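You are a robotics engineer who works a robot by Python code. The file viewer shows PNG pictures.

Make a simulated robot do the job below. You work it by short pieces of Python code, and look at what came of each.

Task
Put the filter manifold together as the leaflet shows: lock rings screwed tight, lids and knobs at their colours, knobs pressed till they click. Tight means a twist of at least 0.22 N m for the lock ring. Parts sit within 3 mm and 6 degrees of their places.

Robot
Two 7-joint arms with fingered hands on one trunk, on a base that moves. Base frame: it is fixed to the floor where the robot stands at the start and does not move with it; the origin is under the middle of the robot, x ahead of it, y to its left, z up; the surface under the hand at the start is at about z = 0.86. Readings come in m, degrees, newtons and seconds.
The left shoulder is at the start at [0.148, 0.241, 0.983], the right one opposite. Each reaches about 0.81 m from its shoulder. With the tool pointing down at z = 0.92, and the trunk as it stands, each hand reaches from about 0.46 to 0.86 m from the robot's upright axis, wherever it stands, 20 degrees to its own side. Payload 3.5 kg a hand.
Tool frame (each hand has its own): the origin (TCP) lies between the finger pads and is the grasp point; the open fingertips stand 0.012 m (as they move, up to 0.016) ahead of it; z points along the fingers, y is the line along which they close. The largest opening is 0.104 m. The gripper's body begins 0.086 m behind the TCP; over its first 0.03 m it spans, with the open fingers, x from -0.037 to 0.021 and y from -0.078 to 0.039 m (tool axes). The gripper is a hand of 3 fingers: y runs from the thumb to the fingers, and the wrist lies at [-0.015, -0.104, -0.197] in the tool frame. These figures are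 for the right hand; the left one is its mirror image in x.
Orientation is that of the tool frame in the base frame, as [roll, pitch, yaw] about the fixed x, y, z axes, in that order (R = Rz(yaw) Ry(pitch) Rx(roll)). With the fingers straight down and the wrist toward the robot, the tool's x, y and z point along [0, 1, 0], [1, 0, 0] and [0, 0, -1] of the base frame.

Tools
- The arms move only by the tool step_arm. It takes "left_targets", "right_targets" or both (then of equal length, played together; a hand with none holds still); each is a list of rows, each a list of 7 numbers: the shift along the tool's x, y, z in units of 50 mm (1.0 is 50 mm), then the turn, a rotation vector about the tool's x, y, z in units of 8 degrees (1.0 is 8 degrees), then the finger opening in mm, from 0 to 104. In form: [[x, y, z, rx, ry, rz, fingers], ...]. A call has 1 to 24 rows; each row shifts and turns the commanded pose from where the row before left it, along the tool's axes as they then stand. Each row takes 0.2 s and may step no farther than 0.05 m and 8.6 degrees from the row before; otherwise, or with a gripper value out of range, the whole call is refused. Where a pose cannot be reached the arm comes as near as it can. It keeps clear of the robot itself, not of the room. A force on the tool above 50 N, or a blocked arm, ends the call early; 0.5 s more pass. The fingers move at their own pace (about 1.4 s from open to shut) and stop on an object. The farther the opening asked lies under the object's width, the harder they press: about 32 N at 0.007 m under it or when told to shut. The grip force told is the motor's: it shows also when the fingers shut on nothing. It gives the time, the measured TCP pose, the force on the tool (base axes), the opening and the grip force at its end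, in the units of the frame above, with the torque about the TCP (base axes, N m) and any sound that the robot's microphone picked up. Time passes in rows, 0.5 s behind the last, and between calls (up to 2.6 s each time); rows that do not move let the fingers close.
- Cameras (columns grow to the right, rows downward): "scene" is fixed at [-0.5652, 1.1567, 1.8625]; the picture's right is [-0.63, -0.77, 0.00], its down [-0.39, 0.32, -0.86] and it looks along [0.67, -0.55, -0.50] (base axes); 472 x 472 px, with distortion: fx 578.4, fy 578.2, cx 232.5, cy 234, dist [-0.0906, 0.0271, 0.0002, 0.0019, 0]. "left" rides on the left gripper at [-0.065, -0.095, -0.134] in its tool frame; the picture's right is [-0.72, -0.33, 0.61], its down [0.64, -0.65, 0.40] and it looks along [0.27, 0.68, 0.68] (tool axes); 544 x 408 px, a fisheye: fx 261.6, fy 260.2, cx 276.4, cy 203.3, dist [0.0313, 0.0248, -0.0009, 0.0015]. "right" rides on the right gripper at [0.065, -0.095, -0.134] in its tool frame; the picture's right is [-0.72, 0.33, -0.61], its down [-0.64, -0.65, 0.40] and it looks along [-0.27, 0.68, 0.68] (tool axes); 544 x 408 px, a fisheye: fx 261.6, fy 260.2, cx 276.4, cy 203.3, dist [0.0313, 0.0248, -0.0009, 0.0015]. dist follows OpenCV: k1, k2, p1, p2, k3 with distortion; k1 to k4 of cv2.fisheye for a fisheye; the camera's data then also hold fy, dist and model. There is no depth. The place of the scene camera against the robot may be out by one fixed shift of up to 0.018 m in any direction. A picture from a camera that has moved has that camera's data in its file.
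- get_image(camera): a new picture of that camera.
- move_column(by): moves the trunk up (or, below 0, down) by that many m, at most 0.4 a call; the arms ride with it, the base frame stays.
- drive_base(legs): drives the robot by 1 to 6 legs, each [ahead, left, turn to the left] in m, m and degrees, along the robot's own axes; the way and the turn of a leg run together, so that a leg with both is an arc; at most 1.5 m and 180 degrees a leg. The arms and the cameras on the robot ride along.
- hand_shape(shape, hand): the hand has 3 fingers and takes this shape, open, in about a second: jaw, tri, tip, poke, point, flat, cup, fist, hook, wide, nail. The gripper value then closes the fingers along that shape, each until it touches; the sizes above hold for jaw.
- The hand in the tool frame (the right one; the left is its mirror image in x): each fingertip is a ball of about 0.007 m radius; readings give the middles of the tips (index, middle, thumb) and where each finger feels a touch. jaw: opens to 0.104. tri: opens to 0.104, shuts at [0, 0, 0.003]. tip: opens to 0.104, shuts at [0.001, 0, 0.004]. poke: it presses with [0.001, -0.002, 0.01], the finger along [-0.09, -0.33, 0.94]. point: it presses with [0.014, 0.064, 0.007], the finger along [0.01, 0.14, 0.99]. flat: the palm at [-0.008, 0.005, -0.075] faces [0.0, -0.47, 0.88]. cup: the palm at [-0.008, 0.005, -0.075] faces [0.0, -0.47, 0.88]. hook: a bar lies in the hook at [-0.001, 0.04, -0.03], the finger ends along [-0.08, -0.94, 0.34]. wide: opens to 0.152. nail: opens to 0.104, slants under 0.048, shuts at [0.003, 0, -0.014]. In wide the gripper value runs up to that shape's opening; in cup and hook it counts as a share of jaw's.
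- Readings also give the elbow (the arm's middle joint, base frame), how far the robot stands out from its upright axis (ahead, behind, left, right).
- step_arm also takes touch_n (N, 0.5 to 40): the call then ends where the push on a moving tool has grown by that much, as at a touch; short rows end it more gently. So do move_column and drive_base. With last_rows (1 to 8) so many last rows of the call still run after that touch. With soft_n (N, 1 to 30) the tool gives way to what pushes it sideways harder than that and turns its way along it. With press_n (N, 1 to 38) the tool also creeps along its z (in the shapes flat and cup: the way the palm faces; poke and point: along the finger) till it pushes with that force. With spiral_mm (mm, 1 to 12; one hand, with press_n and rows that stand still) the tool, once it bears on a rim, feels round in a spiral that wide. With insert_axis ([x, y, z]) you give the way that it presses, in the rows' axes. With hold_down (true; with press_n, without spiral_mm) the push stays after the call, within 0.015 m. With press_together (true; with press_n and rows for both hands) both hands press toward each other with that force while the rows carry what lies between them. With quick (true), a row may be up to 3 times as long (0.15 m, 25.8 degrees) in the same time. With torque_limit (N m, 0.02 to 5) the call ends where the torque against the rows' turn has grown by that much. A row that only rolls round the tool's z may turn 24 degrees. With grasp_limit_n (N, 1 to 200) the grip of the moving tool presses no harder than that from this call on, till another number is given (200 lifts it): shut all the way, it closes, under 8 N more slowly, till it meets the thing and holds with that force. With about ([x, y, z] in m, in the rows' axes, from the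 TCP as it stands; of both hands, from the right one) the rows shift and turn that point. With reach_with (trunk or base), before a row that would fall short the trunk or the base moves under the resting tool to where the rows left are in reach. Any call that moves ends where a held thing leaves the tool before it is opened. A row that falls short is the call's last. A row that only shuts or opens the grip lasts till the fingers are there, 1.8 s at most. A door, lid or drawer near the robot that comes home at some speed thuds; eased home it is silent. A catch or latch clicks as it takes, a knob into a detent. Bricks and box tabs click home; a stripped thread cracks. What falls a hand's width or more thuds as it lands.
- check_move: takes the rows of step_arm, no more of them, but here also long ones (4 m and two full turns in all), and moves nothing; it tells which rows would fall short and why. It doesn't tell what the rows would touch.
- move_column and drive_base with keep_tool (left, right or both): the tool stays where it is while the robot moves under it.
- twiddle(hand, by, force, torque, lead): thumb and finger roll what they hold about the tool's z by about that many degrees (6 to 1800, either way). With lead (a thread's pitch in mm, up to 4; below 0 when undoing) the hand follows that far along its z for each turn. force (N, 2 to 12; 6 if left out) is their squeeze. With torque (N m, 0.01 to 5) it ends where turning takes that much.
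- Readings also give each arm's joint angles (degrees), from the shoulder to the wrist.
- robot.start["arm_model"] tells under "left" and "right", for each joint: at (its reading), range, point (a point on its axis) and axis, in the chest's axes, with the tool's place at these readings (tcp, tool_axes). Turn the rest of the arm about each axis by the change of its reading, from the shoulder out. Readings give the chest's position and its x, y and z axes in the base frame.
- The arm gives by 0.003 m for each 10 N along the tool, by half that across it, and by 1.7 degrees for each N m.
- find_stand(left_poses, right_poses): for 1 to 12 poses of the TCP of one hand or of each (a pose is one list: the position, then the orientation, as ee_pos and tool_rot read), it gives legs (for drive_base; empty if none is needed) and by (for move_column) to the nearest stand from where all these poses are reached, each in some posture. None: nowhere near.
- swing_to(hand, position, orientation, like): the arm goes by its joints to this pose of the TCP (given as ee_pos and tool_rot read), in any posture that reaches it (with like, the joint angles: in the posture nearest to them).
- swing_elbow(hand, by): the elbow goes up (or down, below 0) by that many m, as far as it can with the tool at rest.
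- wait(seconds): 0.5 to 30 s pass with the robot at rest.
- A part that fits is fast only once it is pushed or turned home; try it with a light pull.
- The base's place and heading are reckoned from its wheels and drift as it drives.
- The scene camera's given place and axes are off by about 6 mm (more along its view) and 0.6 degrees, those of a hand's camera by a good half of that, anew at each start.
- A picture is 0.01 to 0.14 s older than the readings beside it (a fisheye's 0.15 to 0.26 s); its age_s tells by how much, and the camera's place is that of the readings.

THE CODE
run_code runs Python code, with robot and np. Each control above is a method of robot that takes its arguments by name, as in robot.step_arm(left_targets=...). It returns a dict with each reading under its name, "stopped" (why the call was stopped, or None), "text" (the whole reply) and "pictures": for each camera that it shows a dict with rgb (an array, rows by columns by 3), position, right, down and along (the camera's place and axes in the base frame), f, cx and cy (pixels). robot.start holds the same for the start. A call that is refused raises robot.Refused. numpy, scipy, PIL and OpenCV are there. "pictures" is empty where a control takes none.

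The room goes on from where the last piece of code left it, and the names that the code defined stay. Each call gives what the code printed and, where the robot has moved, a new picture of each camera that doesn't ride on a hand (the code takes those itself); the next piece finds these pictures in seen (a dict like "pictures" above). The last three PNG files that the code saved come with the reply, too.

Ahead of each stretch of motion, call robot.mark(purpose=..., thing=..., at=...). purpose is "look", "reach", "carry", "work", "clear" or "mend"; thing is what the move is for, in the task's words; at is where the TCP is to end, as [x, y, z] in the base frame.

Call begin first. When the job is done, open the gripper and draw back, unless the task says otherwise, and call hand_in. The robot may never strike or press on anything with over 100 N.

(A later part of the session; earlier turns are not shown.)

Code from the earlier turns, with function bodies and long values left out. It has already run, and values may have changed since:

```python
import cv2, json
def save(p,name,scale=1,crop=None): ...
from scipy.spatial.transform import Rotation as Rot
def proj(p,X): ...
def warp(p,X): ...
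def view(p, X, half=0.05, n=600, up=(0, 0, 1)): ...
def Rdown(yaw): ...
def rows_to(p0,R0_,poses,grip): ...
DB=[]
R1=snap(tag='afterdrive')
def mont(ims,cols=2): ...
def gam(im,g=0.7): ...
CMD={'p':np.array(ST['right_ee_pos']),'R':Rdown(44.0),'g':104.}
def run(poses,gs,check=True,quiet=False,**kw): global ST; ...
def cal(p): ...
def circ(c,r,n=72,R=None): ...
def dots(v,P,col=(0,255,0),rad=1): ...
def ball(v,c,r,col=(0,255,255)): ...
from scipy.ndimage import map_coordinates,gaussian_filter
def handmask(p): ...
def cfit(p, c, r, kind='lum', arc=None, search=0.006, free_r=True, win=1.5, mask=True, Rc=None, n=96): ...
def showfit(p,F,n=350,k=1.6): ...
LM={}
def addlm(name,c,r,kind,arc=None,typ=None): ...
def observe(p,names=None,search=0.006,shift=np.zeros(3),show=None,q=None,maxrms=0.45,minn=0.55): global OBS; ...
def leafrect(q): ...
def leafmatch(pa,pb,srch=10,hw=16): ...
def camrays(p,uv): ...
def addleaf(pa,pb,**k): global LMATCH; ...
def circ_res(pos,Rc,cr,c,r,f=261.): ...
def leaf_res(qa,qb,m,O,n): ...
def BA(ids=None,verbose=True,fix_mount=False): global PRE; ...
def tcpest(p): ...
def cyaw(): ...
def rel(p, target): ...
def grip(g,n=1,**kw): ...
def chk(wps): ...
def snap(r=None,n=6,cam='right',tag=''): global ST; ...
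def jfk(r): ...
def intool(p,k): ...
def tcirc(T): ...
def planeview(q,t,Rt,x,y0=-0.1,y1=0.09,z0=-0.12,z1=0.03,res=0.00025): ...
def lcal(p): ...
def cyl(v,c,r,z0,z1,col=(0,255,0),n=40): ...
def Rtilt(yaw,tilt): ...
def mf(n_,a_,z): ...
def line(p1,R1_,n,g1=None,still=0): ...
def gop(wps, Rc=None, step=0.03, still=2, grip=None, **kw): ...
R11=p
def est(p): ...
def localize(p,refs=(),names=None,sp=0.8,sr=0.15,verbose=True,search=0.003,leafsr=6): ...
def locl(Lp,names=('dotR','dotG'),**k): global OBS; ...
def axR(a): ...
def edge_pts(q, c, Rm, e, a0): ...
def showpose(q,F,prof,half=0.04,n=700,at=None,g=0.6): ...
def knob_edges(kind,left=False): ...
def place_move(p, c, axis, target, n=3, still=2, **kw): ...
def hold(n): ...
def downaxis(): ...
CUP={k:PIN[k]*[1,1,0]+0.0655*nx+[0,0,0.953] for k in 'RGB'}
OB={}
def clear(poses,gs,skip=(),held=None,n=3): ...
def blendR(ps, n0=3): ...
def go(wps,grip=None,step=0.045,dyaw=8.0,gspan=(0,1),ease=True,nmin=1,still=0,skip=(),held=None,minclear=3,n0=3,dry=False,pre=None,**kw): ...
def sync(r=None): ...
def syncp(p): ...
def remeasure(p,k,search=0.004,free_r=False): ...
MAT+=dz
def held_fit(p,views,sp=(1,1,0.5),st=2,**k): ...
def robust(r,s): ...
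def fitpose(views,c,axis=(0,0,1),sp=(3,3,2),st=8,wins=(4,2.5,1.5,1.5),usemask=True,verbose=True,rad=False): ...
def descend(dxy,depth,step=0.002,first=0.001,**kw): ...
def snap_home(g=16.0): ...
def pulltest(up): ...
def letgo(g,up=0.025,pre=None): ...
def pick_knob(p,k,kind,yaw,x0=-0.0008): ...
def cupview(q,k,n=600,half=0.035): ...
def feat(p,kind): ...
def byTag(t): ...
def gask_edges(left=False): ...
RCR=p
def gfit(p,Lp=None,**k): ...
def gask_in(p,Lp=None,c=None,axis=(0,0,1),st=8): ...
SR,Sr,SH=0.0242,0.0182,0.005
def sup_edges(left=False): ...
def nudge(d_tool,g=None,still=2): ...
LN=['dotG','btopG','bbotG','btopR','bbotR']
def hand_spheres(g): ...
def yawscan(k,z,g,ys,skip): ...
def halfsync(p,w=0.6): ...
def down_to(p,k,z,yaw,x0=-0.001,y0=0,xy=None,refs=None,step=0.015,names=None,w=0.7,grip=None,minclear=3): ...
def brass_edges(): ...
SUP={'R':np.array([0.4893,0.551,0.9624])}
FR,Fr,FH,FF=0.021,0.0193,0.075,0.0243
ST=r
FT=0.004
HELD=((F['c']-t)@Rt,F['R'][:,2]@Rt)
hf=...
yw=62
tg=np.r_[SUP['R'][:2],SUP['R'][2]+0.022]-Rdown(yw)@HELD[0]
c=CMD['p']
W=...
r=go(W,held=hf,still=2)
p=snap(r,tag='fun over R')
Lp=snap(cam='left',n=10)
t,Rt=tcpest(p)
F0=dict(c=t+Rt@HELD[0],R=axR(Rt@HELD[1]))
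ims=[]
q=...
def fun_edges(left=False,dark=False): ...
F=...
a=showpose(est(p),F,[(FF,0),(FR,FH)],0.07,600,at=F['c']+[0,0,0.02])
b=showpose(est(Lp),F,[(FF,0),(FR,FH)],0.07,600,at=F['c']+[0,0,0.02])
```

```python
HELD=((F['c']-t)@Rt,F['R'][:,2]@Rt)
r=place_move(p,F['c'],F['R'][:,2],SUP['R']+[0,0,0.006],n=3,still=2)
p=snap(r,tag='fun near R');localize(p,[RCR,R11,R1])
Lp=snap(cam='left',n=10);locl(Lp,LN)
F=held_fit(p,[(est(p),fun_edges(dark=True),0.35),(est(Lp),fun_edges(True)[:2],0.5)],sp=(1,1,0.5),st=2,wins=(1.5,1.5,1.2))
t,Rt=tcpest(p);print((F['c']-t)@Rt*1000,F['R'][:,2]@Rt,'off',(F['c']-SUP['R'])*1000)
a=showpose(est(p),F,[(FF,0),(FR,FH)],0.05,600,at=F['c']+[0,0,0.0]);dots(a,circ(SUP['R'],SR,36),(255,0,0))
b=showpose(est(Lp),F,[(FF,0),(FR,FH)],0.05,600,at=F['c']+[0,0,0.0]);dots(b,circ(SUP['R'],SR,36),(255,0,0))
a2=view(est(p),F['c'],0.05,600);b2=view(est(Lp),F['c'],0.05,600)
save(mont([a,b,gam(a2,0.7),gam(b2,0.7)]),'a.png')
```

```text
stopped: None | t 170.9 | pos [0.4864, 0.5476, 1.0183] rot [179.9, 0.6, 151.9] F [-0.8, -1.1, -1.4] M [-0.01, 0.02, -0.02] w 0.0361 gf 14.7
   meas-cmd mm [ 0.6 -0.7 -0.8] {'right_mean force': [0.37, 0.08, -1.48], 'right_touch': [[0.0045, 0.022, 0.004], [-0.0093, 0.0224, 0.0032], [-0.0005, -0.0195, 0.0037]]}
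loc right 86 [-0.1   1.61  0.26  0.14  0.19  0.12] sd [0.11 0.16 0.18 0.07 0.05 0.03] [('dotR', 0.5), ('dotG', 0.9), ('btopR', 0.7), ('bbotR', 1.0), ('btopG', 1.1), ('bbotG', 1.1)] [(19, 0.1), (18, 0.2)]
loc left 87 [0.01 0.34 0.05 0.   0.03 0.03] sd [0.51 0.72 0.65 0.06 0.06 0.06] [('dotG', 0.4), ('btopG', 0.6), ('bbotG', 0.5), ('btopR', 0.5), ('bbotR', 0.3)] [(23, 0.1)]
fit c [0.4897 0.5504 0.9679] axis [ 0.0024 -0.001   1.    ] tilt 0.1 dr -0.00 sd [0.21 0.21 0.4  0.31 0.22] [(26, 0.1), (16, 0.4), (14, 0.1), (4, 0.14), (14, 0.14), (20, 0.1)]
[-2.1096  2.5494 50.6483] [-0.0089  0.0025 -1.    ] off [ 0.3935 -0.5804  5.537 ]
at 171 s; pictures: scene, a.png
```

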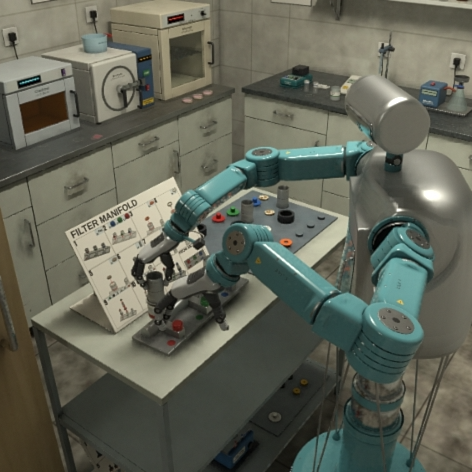

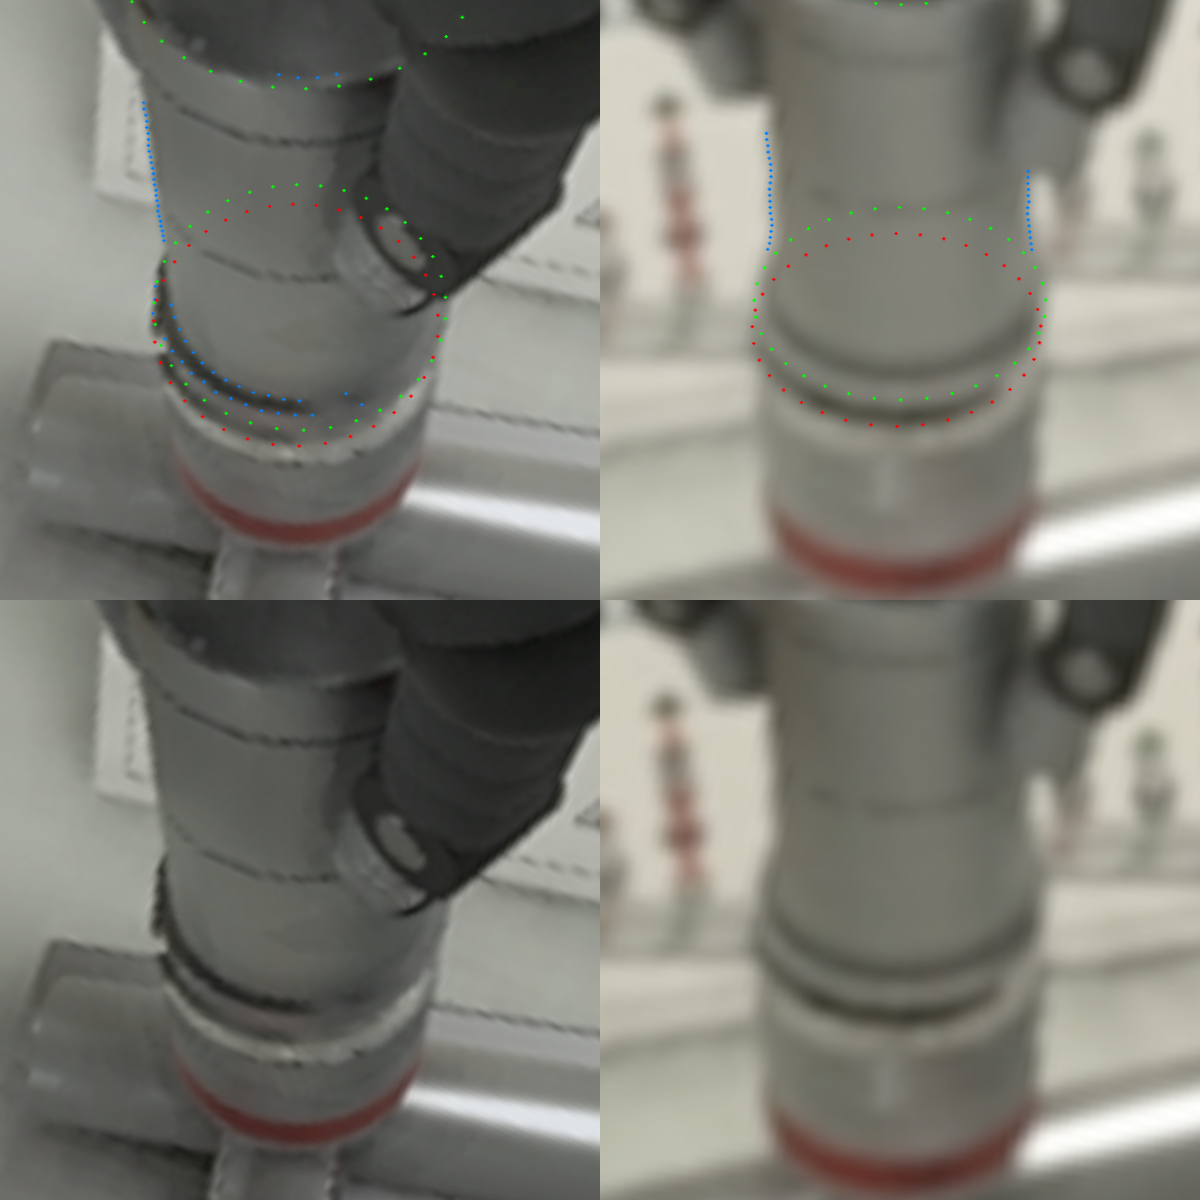

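```python
r=descend((-0.0003,0.0003),0.010,touch_n=3.5)
p=snap(r,tag='fun on R');localize(p,[RCR,R11,R1])
Lp=snap(cam='left',n=10);locl(Lp,LN)
F=held_fit(p,[(est(p),fun_edges(dark=True),0.35),(est(Lp),fun_edges(True)[:2],0.5)],sp=(1,1,1),st=2,wins=(1.5,1.5,1.2))
t,Rt=tcpest(p);print((F['c']-t)@Rt*1000,F['R'][:,2]@Rt,'off',(F['c']-SUP['R'])*1000)
a=showpose(est(p),F,[(FF,0),(FR,FH)],0.05,600,at=F['c']+[0,0,0.0]);dots(a,circ(SUP['R'],SR,36),(255,0,0))
b=showpose(est(Lp),F,[(FF,0),(FR,FH)],0.05,600,at=F['c']+[0,0,0.0]);dots(b,circ(SUP['R'],SR,36),(255,0,0))
a2=view(est(p),F['c'],0.05,600);b2=view(est(Lp),F['c'],0.05,600)
save(mont([a,b,gam(a2,0.7),gam(b2,0.7)]),'a.png')
```

```text
stopped: stopped in row 6 (right hand): the force on the tool changed by as much as was asked; the commanded pose now lies on the row's line, as far along as the tool got | t 172.6 | pos [0.485, 0.5499, 1.0138] rot [179.9, 0.5, 151.9] F [-0.9, 0.0, -0.3] M [0.0, -0.02, -0.01] w 0.0362 gf 14.9
   meas-cmd mm [-0.5  1.3  4.7] {'right_touch': [[0.0046, 0.0221, 0.0032], [-0.009, 0.022, 0.0033], [0.0, -0.0198, 0.0028]], 'stopped in row 6 (right hand)': "the force on the tool changed by as much as was asked; the commanded pose now lies on the row's line, as far along as the tool got"}
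sunk 4.5
loc right 88 [-0.65  0.17 -0.06  0.17  0.12  0.15] sd [0.1  0.15 0.18 0.07 0.05 0.03] [('dotR', 0.4), ('dotG', 1.0), ('btopR', 0.8), ('bbotR', 1.2), ('btopG', 1.3), ('bbotG', 1.0)] [(20, 0.1), (19, 0.2)]
loc left 89 [-0.15  0.36  0.08  0.    0.01  0.03] sd [0.5  0.72 0.64 0.06 0.06 0.06] [('dotG', 0.4), ('btopG', 0.7), ('bbotG', 0.6), ('btopR', 0.5), ('bbotR', 0.3)] [(22, 0.1)]
fit c [0.4881 0.5512 0.9635] axis [0.0005 0.0013 1.    ] tilt 0.1 dr -0.00 sd [0.44 0.38 0.63 0.94 1.08] [(25, 0.1), (17, 0.32), (13, 0.26), (13, 0.09), (20, 0.11)]
[-2.5511  2.6156 50.3089] [-0.0053  0.0048 -1.    ] off [-1.1554  0.207   1.0559]
at 173 s; pictures: scene, a.png
```

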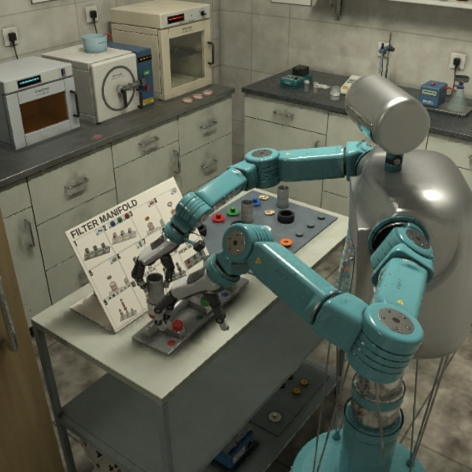

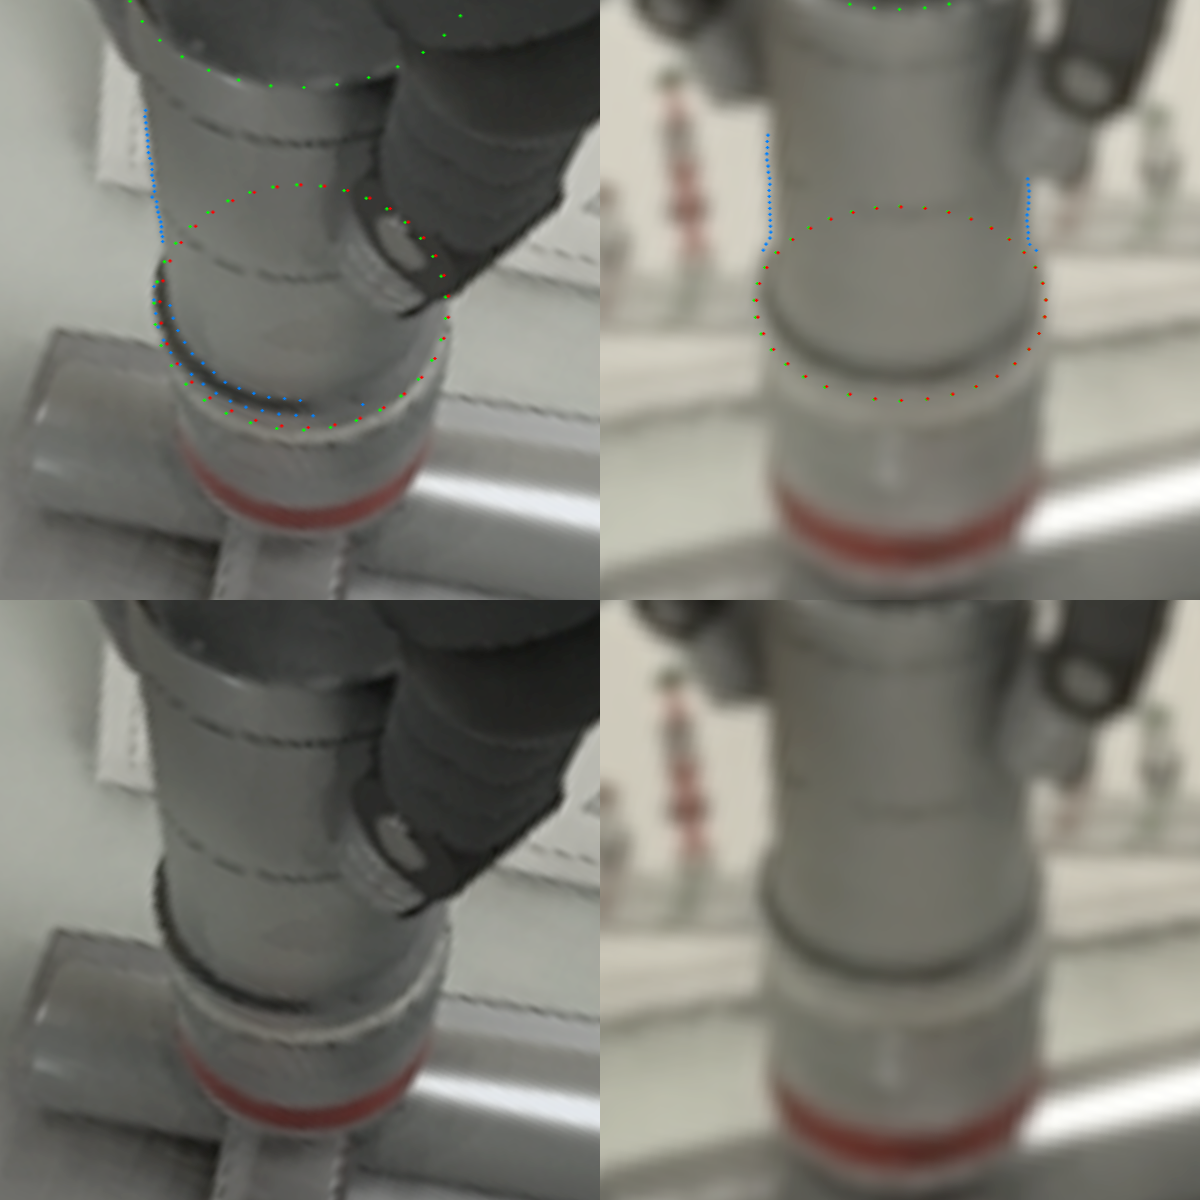

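```python
c=CMD['p'].copy();Rc=CMD['R'].copy()
ps=[(c+[0.0008,-0.0002,0],Rc),(c+[0.0016,-0.0004,-0.001],Rc)]+[(c+[0.0016,-0.0004,-0.003],Rc)]*3
r=run(ps,[CMD['g']]*5,check=False)
p=snap(r,tag='fun on R2');localize(p,[RCR,R11,R1])
Lp=snap(cam='left',n=10);locl(Lp,LN)
F=held_fit(p,[(est(p),fun_edges(dark=True),0.35),(est(Lp),fun_edges(True)[:2],0.5)],sp=(1,1,1),st=2,wins=(1.5,1.5,1.2))
t,Rt=tcpest(p);print((F['c']-t)@Rt*1000,F['R'][:,2]@Rt,'off',(F['c']-SUP['R'])*1000)
a=showpose(est(p),F,[(FF,0),(FR,FH)],0.05,600,at=F['c']+[0,0,0.0]);dots(a,circ(SUP['R'],SR,36),(255,0,0))
b=showpose(est(Lp),F,[(FF,0),(FR,FH)],0.05,600,at=F['c']+[0,0,0.0]);dots(b,circ(SUP['R'],SR,36),(255,0,0))
a2=view(est(p),F['c'],0.05,600);b2=view(est(Lp),F['c'],0.05,600)
save(mont([a,b,gam(a2,0.7),gam(b2,0.7)]),'a.png')
```

```text
stopped: None | t 173.6 | pos [0.4854, 0.5492, 1.0133] rot [179.7, 0.5, 152.0] F [-1.3, 0.5, 4.5] M [-0.01, 0.01, 0.02] w 0.0362 gf 15.5
   meas-cmd mm [-1.2 -0.3  2.5] {'right_mean force': [-0.94, 0.12, 4.69], 'right_touch': [[0.0042, 0.0216, 0.0041], [-0.0087, 0.0221, 0.0029], [0.0, -0.0187, 0.0027]]}
loc right 90 [ 0.82 -0.25  0.11  0.13  0.22  0.12] sd [0.1  0.14 0.17 0.06 0.05 0.03] [('dotR', 0.4), ('dotG', 1.0), ('btopR', 0.9), ('bbotR', 0.9), ('btopG', 1.1), ('bbotG', 1.4)] [(20, 0.1), (19, 0.2)]
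loc left 91 [-0.26  0.27  0.42  0.    0.02  0.04] sd [0.51 0.72 0.66 0.06 0.06 0.06] [('dotG', 0.5), ('btopG', 0.6), ('bbotG', 0.5), ('btopR', 0.4), ('bbotR', 0.3)] [(22, 0.1)]
fit c [0.49   0.5506 0.9634] axis [-0.0134 -0.0193  0.9997] tilt 1.3 dr -0.00 sd [0.23 0.22 0.55 0.35 0.23] [(25, 0.09), (16, 0.41), (14, 0.11), (5, 0.16), (13, 0.1), (20, 0.09)]
[-2.3632  2.9831 50.0063] [-0.0015 -0.0179 -0.9998] off [ 0.719  -0.3772  1.0265]
at 174 s; pictures: scene, a.png
```

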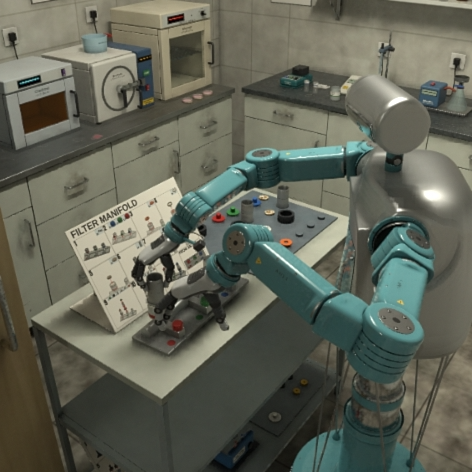

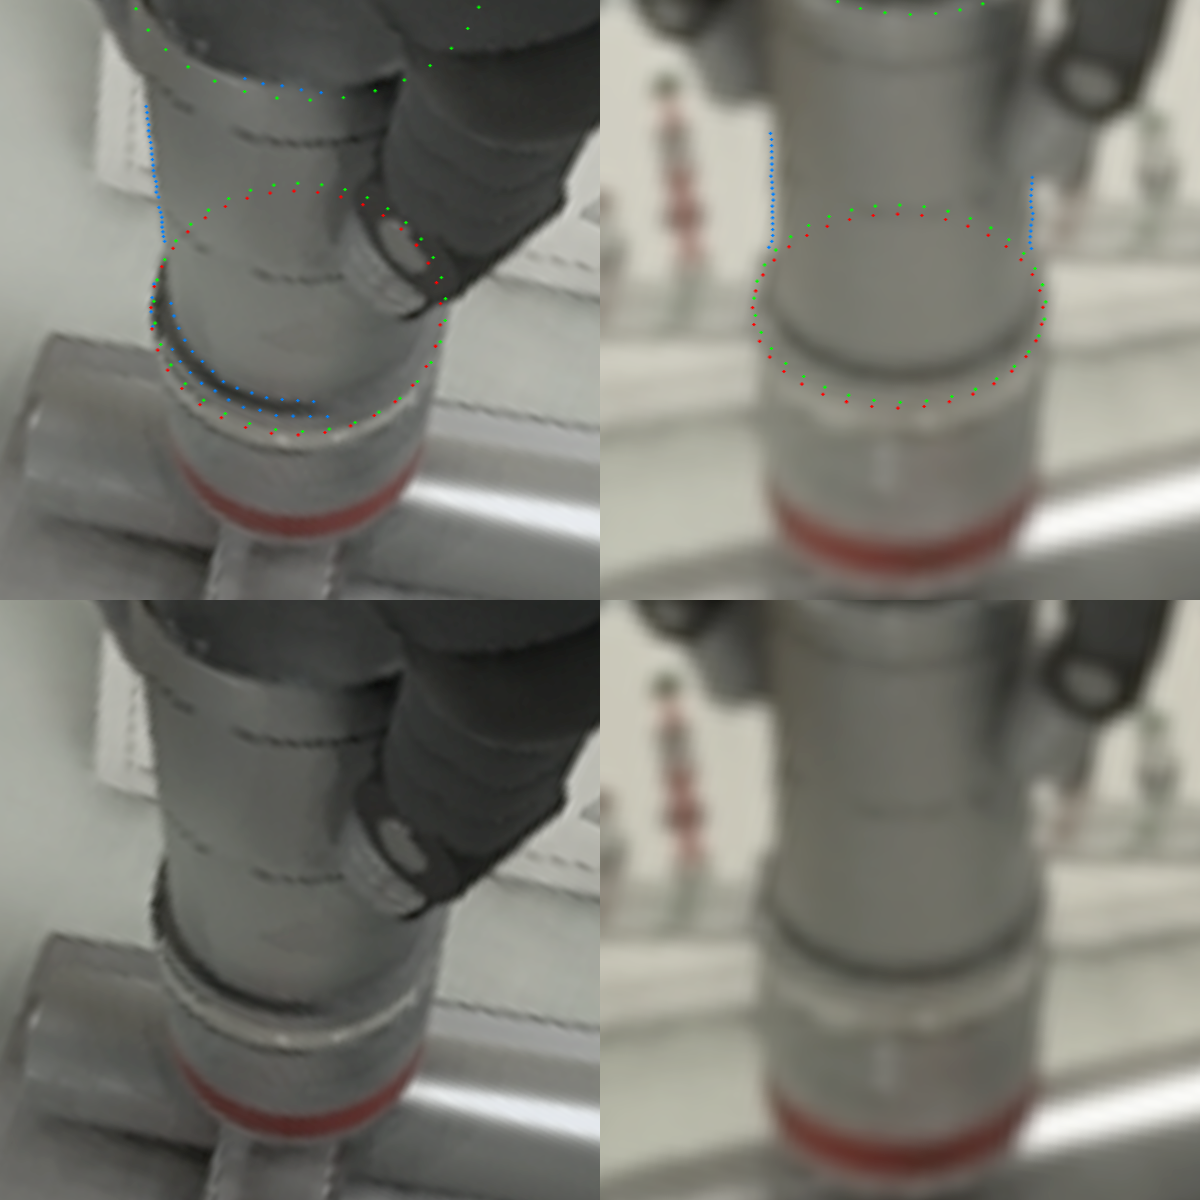

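```python
robot.mark(purpose='clear',thing='funnel',at=[0.486,0.549,1.066])
r=ST;F_=np.array(r['right_mean force'])
c=CMD['p']+[-0.0003,0,0.0027];Rc=CMD['R'].copy()
ps=[(c,Rc)]*4+[(c+[0,0,0.008],Rc),(c+[0,0,0.028],Rc),(c+[0,0,0.052],Rc)]
r=run(ps,[38.,44.,52.,60.,62.,62.,62.],check=False)
p=snap(r,tag='fun R free');localize(p,[RCR,R11,R1])
Lp=snap(cam='left',n=10);locl(Lp,LN)
F=fitpose([(est(p),fun_edges(dark=True)[:4]+[('c',Fr,FH,0,180,'any')],0.35),(est(Lp),fun_edges(True)[:2]+[('s',FR,0.04,0.07,1,'any'),('s',FR,0.04,0.07,-1,'any')],0.5)],SUP['R']+[0,0,0.0005],sp=(1,1,1),st=2,wins=(1.5,1.5,1.2))
print('off',(F['c']-SUP['R'])*1000)
a=showpose(est(p),F,[(FF,0),(FR,FH)],0.06,600,at=F['c']+[0,0,0.03]);dots(a,circ(SUP['R'],SR,36),(255,0,0))
b=showpose(est(Lp),F,[(FF,0),(FR,FH)],0.06,600,at=F['c']+[0,0,0.03]);dots(b,circ(SUP['R'],SR,36),(255,0,0))
a2=view(est(p),F['c']+[0,0,0.03],0.06,600);b2=view(est(Lp),F['c']+[0,0,0.03],0.06,600)
save(mont([a,b,gam(a2,0.7),gam(b2,0.7)]),'a.png')
```

```text
stopped: None | t 176.4 | pos [0.4853, 0.5473, 1.064] rot [179.9, 0.6, 152.0] F [-0.5, -0.5, -0.5] M [0.02, -0.01, 0.01] w 0.0603 gf 0.0
   meas-cmd mm [-1.  -2.2 -1.5] {}
loc right 92 [-0.12  0.11 -8.86  0.22  0.22  0.01] sd [0.38 0.37 0.33 0.14 0.13 0.07] [('dotR', 0.3), ('dotG', 0.6), ('btopR', 0.6), ('bbotR', 1.2), ('btopG', 1.0), ('bbotG', 1.2)] []
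loc left 93 [-0.19  0.34  0.15  0.01  0.01  0.01] sd [0.5  0.71 0.63 0.06 0.06 0.06] [('dotG', 0.3), ('btopG', 0.5), ('bbotG', 0.6), ('btopR', 0.4), ('bbotR', 0.3)] [(25, 0.1)]
fit c [0.4896 0.5502 0.9643] axis [ 0.0038 -0.0064  1.    ] tilt 0.4 dr 0.00 sd [0.22 0.21 0.3  0.26 0.29] [(38, 0.08), (13, 0.28), (12, 0.21), (27, 0.17), (20, 0.1), (20, 0.1), (25, 0.11), (25, 0.09)]
off [ 0.316  -0.765   1.8961]
at 176 s; pictures: scene, a.png
```

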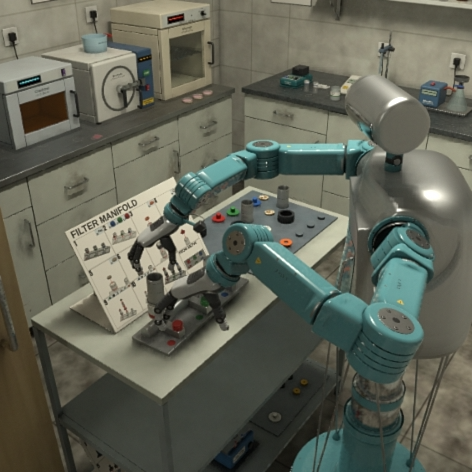

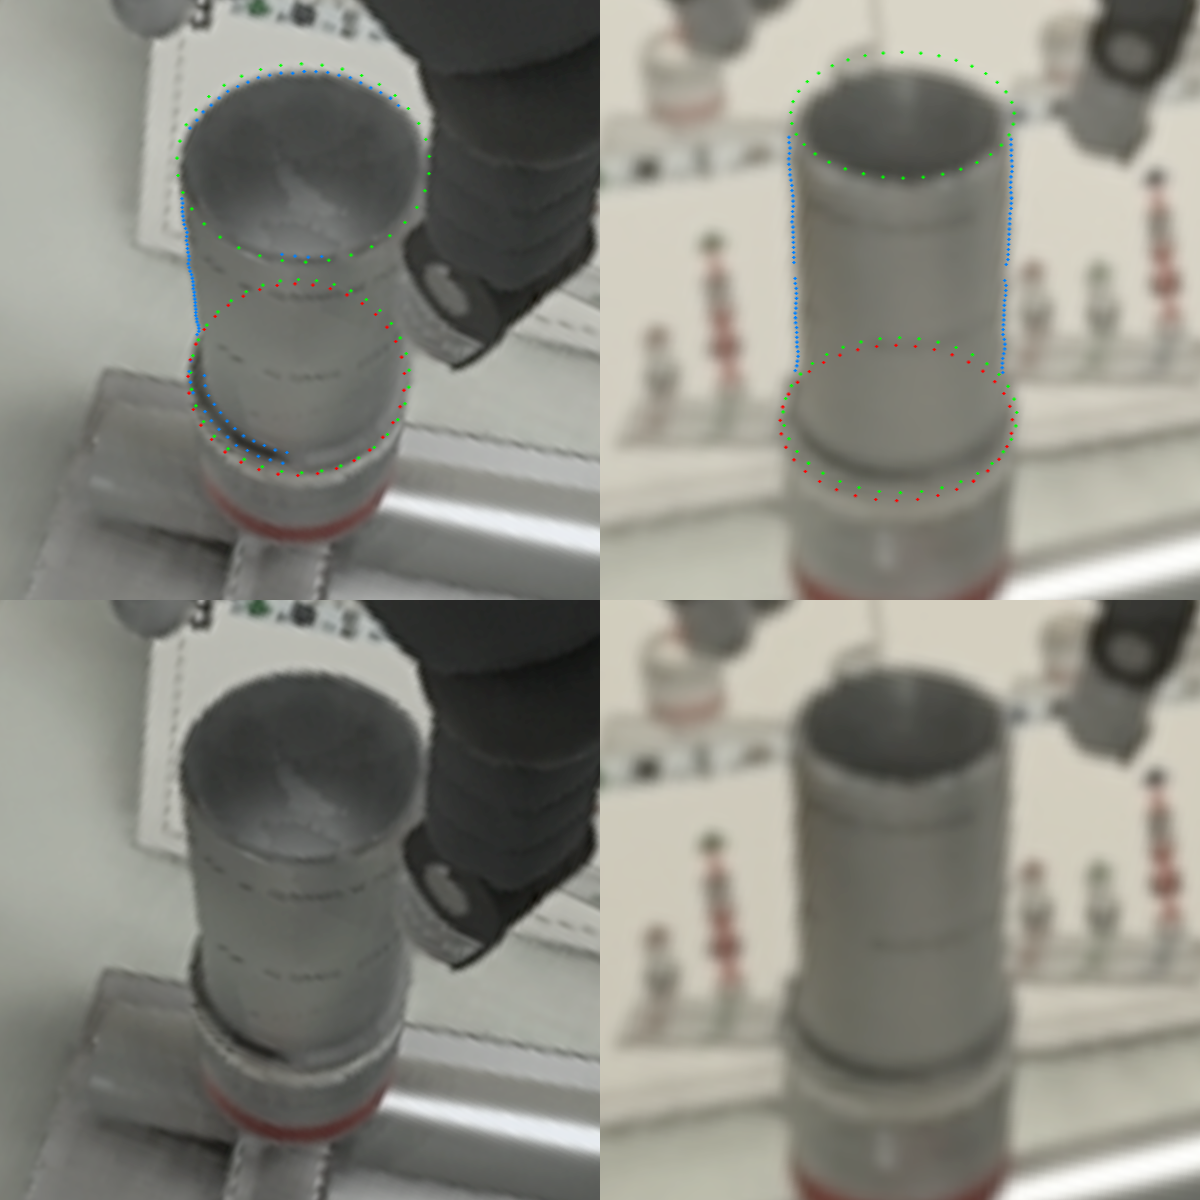

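```python
p=snap(tag='fun R free2');localize(p,[RCR,R11,R1],sp=1.2)
Lp=snap(cam='left',n=10);locl(Lp,LN)
def fun_free(left=False):
    if left: return [('s',FR,0.012,0.07,1,'any'),('s',FR,0.012,0.07,-1,'any'),('c',Fr,FH,0,70,'lum',-1),('c',FR,FH,180,70,'lum',-1)]
    return [('s',FR,0.022,0.07,1,'any'),('s',FR,0.022,0.07,-1,'any'),('c',FR,FH,180,85,'lum',-1),('c',Fr,FH,-45,35,'lum',-1),('c',FF,FT,-45,45,'lum',-1),('c',FR,FT,-40,35,'lum',1)]
F=fitpose([(est(p),fun_free(),0.35),(est(Lp),fun_free(True),0.5)],SUP['R']+[0,0,0.0005],sp=(1,1,1),st=2,wins=(2,1.5,1.2))
print('off',(F['c']-SUP['R'])*1000,'top',F['c']+FH*F['R'][:,2])
a=showpose(est(p),F,[(FF,0),(FR,FH)],0.06,600,at=F['c']+[0,0,0.03]);dots(a,circ(SUP['R'],SR,36),(255,0,0))
b=showpose(est(Lp),F,[(FF,0),(FR,FH)],0.06,600,at=F['c']+[0,0,0.03]);dots(b,circ(SUP['R'],SR,36),(255,0,0))
save(mont([a,b]),'a.png')
# earlier close views of the lock rings
best=[]
for q in DB:
    if q.get('cam')!='right': continue
    for k in ['ring1','ring2','ring3']:
        e=est(q);X=LM[k]['c'];D=np.linalg.norm(X-e['position']);uv=proj(e,X)
        if (X-e['position'])@e['along']>0 and 30<uv[0]<510 and 30<uv[1]<380 and handmask(q)[int(uv[1]),int(uv[0])]==0: best.append((round(D,3),q['id'],k))
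print(sorted(best)[:12]);print({k:LM[k] for k in ['ring1','ring2','ring3']})
```

```text
loc right 94 [-0.07 -0.1  -8.81  0.28  0.24 -0.01] sd [0.4  0.42 0.32 0.16 0.14 0.08] [('dotR', 0.4), ('dotG', 1.0), ('btopR', 0.5), ('bbotR', 1.0), ('btopG', 1.1), ('bbotG', 1.3)] []
loc left 95 [-0.13  0.13  0.38  0.    0.03  0.04] sd [0.51 0.7  0.65 0.06 0.06 0.06] [('dotG', 0.4), ('btopG', 0.6), ('bbotG', 0.5), ('btopR', 0.4), ('bbotR', 0.3)] [(25, 0.1)]
fit c [0.4902 0.5505 0.9624] axis [-0.0077 -0.0142  0.9999] tilt 0.9 dr 0.00 sd [0.19 0.2  0.27 0.23 0.23] [(40, 0.09), (22, 0.12), (7, 0.35), (14, 0.39), (11, 0.13), (47, 0.1), (48, 0.09), (20, 0.09), (22, 0.57)]
off [ 0.8991 -0.5158  0.0146] top [0.4896 0.5494 1.0374]
[(np.float64(0.152), 73, 'ring3'), (np.float64(0.153), 72, 'ring3'), (np.float64(0.155), 71, 'ring3'), (np.float64(0.156), 29, 'ring1'), (np.float64(0.156), 30, 'ring1'), (np.float64(0.184), 29, 'ring2'), (np.float64(0.184), 30, 'ring2'), (np.float64(0.187), 28, 'ring1'), (np.float64(0.187), 70, 'ring3'), (np.float64(0.21), 28, 'ring2'), (np.float64(0.229), 74, 'ring3'), (np.float64(0.24), 72, 'ring2')]
{'ring1': {'c': array([0.8301, 0.168 , 0.8943]), 'r': np.float64(0.021979010879690578), 'kind': 'dark', 'arc': (180, 110), 'typ': 'ring', 'alive': True}, 'ring2': {'c': array([0.7547, 0.0473, 0.8943]), 'r': np.float64(0.021979010879690578), 'kind': 'dark', 'arc': (180, 110), 'typ': 'ring', 'alive': True}, 'ring3': {'c': array([ 0.7085, -0.1316,  0.8943]), 'r': np.float64(0.021979010879690578), 'kind': 'dark', 'arc': (180, 110), 'typ': 'ring', 'alive': True}}
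at 176 s; pictures: a.png
```

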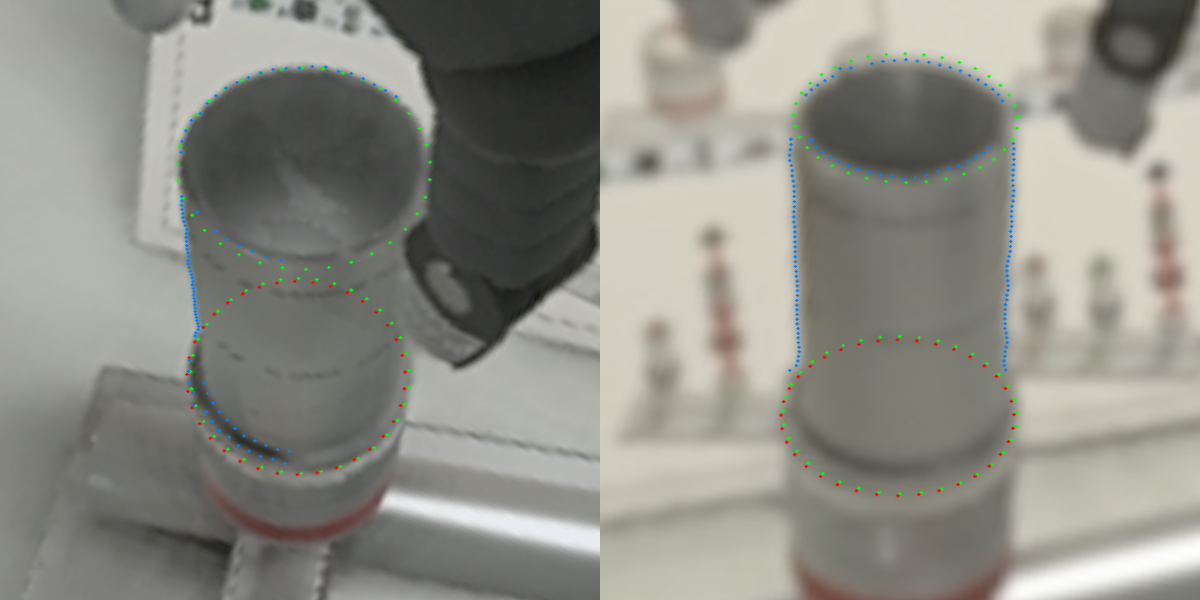

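```python
FUN={'R':np.array([0.4898,0.5502,0.9624])}
OB['funR']=[0.4898,0.5502,0.0215,0.96,1.038]
ims=[]
for i,k in [(73,'ring3'),(29,'ring1'),(29,'ring2'),(83,'ring3')]:
    v=view(est(DB[i]),LM[k]['c']-[0,0,0.014],0.042,600);v['rgb']=gam(v,0.45);ims.append(v)
save(mont(ims),'a.png')
print([ (q['id'],q['tag']) for q in DB if q.get('cam')=='right'][:40])
```

```text
Traceback (most recent call last):
  File "code118", line 7, in <module>
    print([ (q['id'],q['tag']) for q in DB if q.get('cam')=='right'][:40])
                     ~^^^^^^^
KeyError: 'tag'
at 176 s; pictures: a.png
```

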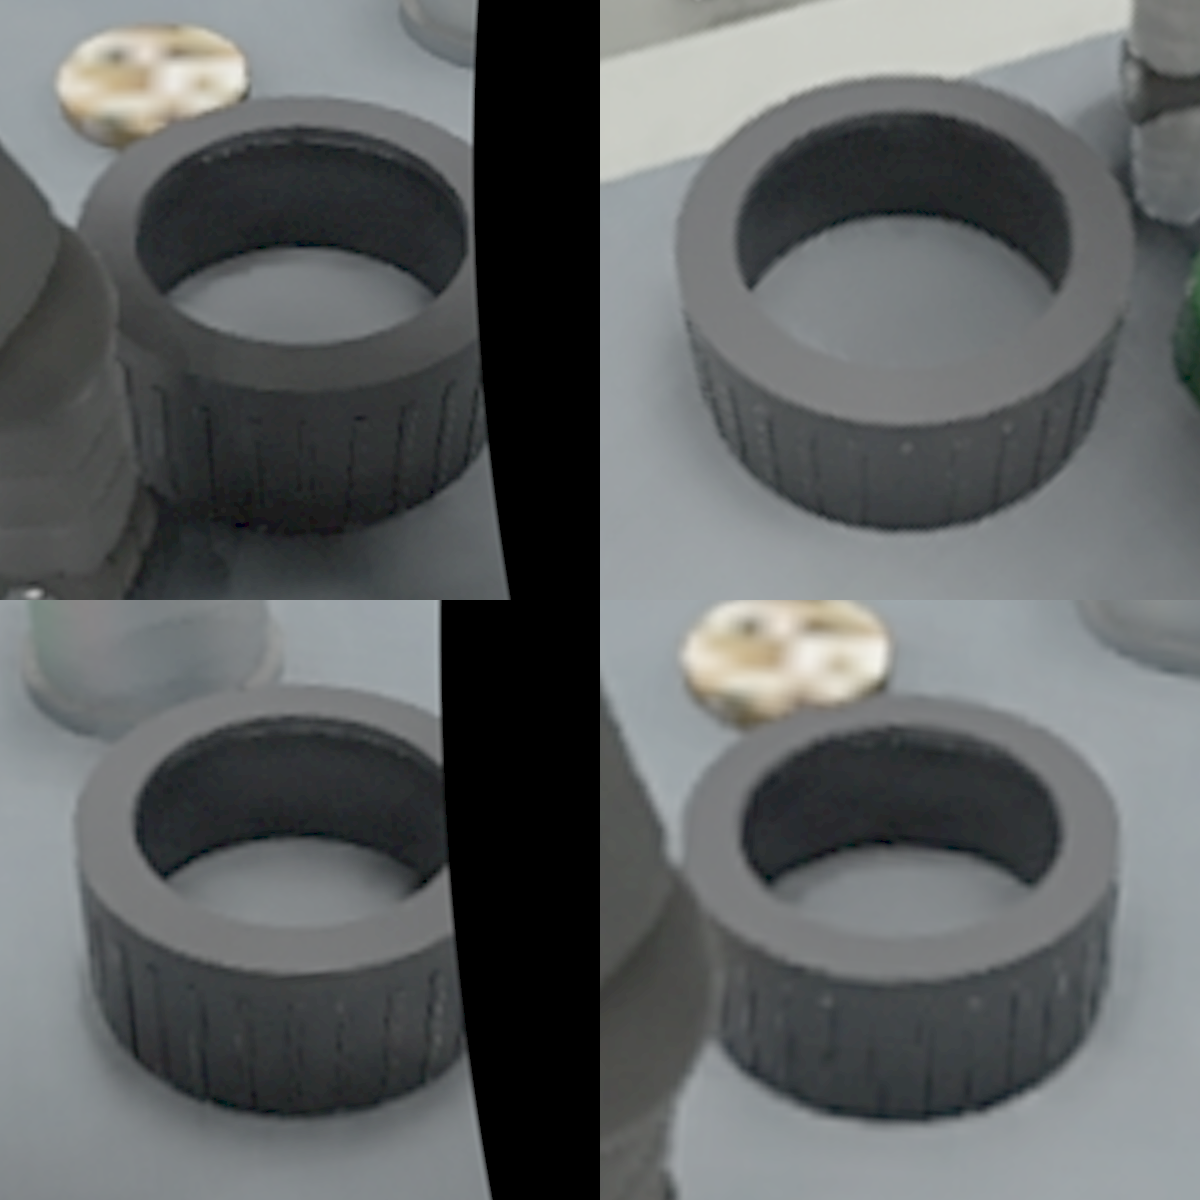

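```python
def planeview(q,t,Rt,x=0,n=800,yr=(-0.1,0.1),zr=(-0.17,0.03),flip=True):
    ys=np.linspace(yr[1],yr[0],n) if flip else np.linspace(yr[0],yr[1],n);zs=np.linspace(zr[0],zr[1],n)
    P=t+x*Rt[:,0]+ys[None,:,None]*Rt[:,1]+zs[:,None,None]*Rt[:,2]
    im=gam(warp(q,P),0.6).copy()
    for z in np.arange(-0.16,0.03,0.02):
        j=int(np.argmin(abs(zs-z)));cv2.line(im,(0,j),(20,j),(0,255,0),1);cv2.putText(im,'%d'%round(z*1000),(22,j+4),0,0.4,(0,255,0),1)
        for y in np.arange(-0.08,0.081,0.02):
            i=int(np.argmin(abs(ys-y)));cv2.circle(im,(i,j),2,(0,255,0) if abs(y)>1e-6 else (255,0,0),-1)
    return im
t,Rt=tcpest(DB[84]);print((est(DB[85])['position']-t)@Rt)
a=planeview(est(DB[85]),t,Rt)
t,Rt=tcpest(DB[94]);b=planeview(est(DB[95]),t,Rt)
save(mont([a,b]),'a.png')
print(robot.start.keys())
```

```text
[ 0.3167 -0.1677 -0.2505]
dict_keys(['stopped', 'text', 'clock', 'left_ee_pos', 'left_tool_rot', 'left_wrist_force', 'left_moment', 'left_grip_width', 'left_gripper_force', 'left_shape', 'left_fingertips', 'left_joint angles', 'left_elbow', 'right_ee_pos', 'right_tool_rot', 'right_wrist_force', 'right_moment', 'right_grip_width', 'right_gripper_force', 'right_shape', 'right_fingertips', 'right_joint angles', 'right_elbow', 'trunk travel left (down, up)', 'robot x, y, heading', 'stands out', 'chest position', 'chest axes', 'pictures', 'arm_model'])
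at 176 s; pictures: a.png
```

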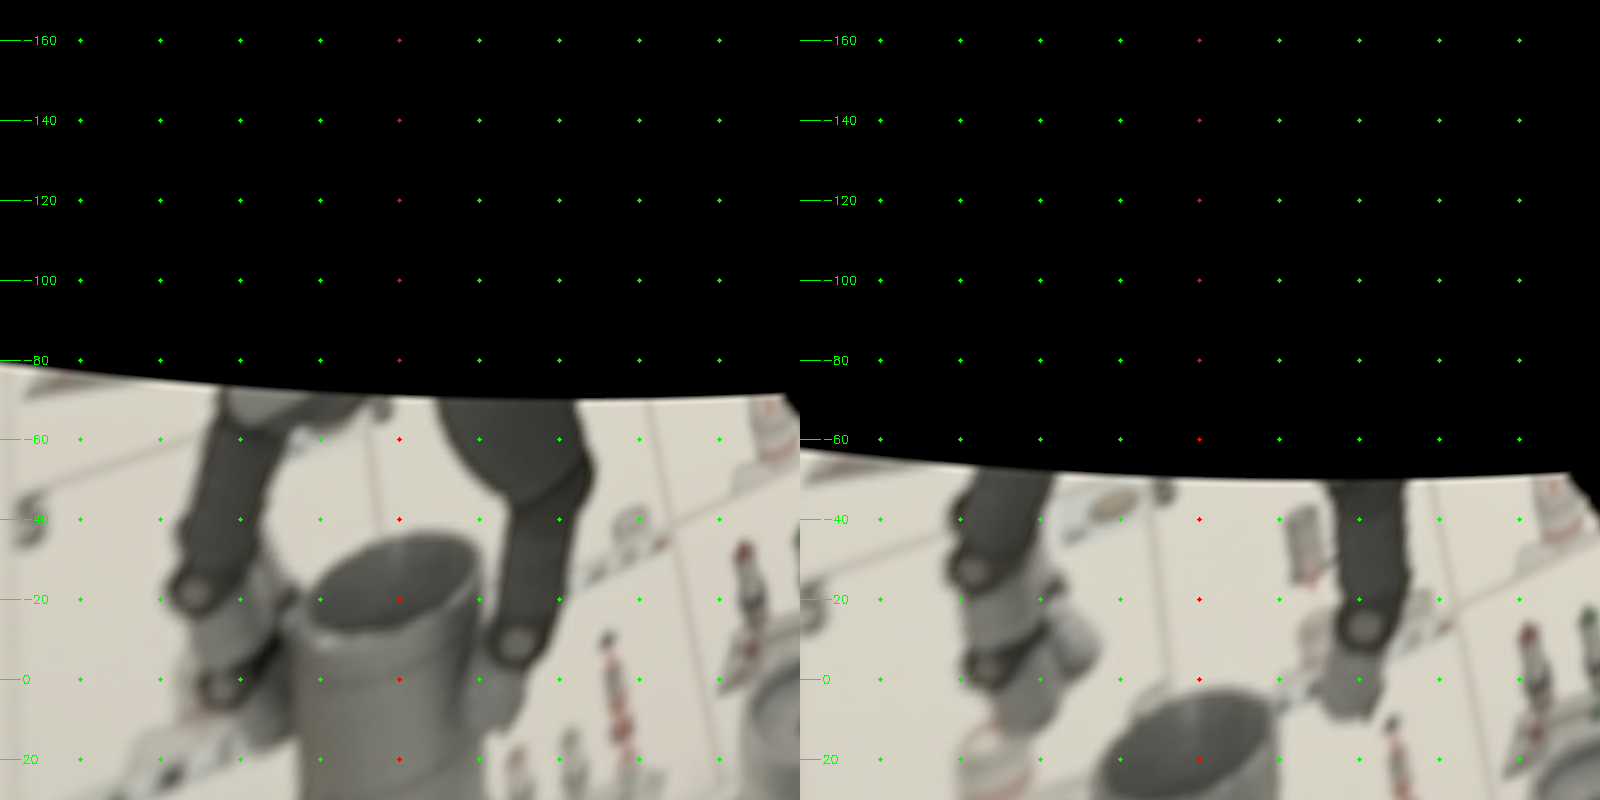

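```python
for i,k in [(29,'ring1'),(29,'ring2'),(83,'ring3'),(73,'ring3')]:
    q=est(DB[i]);c=LM[k]['c']
    o=[]
    for cc,rr,kind,arc in [(c,0.022,'dark',(180,110)),(c,0.0295,'-dark',(0,70)),(np.r_[c[:2],MAT],0.025,'-dark',(180,35)),(np.r_[c[:2],MAT],0.0295,'dark',(0,60))]:
        a0=np.arctan2(*(q['position']-cc)[[1,0]]);a=a0+np.radians(np.linspace(arc[0]-arc[1],arc[0]+arc[1],30));U=np.c_[np.cos(a),np.sin(a),0*a]
        rs=np.arange(rr-0.003,rr+0.003,0.0001);f=gaussian_filter(feat(q,kind),0.5)
        uv=proj(q,cc+rs[:,None,None]*U[None]);pr=map_coordinates(f,[uv[...,1],uv[...,0]],order=3).mean(1);g=pr[:-6]-pr[6:]
        o.append(round(rs[3:-3][g.argmax()]*1000,1))
    print(i,k,o)
def Rtl(yaw,tilt): return Rdown(yaw)@Rot.from_euler('y',tilt,degrees=True).as_matrix()
def chk2(W):
    ps=[(np.array(w[:3]),Rtl(w[3],w[4])) for w in W]
    c=robot.check_move(right_targets=rows_to(CMD['p'],CMD['R'],ps,CMD['g']));return c.get('right hand would fall short')
for k in 'RGB':
    x,y=CUP[k][:2]
    print(k,'up  ',chk2([(x,y,1.06,30,40)]+[(x,y,0.962,a,40) for a in range(20,121,10)]))
    print(k,'down',chk2([(x,y,1.06,30,40)]+[(x,y,0.962,a,40) for a in range(20,-91,-10)]))
```

```text
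29 ring1 [np.float64(22.8), np.float64(29.0), np.float64(27.6), np.float64(28.8)]
29 ring2 [np.float64(24.1), np.float64(27.8), np.float64(24.2), np.float64(28.0)]
83 ring3 [np.float64(21.9), np.float64(29.7), np.float64(27.3), np.float64(29.0)]
73 ring3 [np.float64(22.1), np.float64(29.4), np.float64(27.1), np.float64(29.6)]
R up   row 9, 10, 11, 12 (row 9: the arm is stretched; short by 0.001 m and 9.0 degrees; the last pose is in reach with the trunk moved by -0.35 m; with reach_with the robot looks for a place from which the rows are in reach)
R down row 9, 10, 11, 12, 13 (row 9: joint 2 at its end (1 is at the shoulder); short by 0.001 m and 9.0 degrees; no clear posture reaches the last pose from here; it does with the base 0.141 m ahead and 0.141 to the left; with reach_with the robot looks for a place from which the rows are in reach)
G up   row 11, 12 (row 11: the arm is stretched; short by 0.002 m and 7.0 degrees; the last pose is in reach with the trunk moved by -0.1 m; with reach_with the robot looks for a place from which the rows are in reach)
G down row 11, 12, 13 (row 11: the arm would meet the robot's body; short by 0.001 m and 8.0 degrees; the last pose is in reach with the trunk moved by -0.15 m; with reach_with the robot looks for a place from which the rows are in reach)
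B up   None
B down row 11, 12, 13 (row 11: the arm would meet the robot's body; short by 0.0 m and 3.0 degrees; another posture of the arm reaches the last pose; with reach_with the robot looks for a place from which the rows are in reach)
at 176 s; pictures: scene
```

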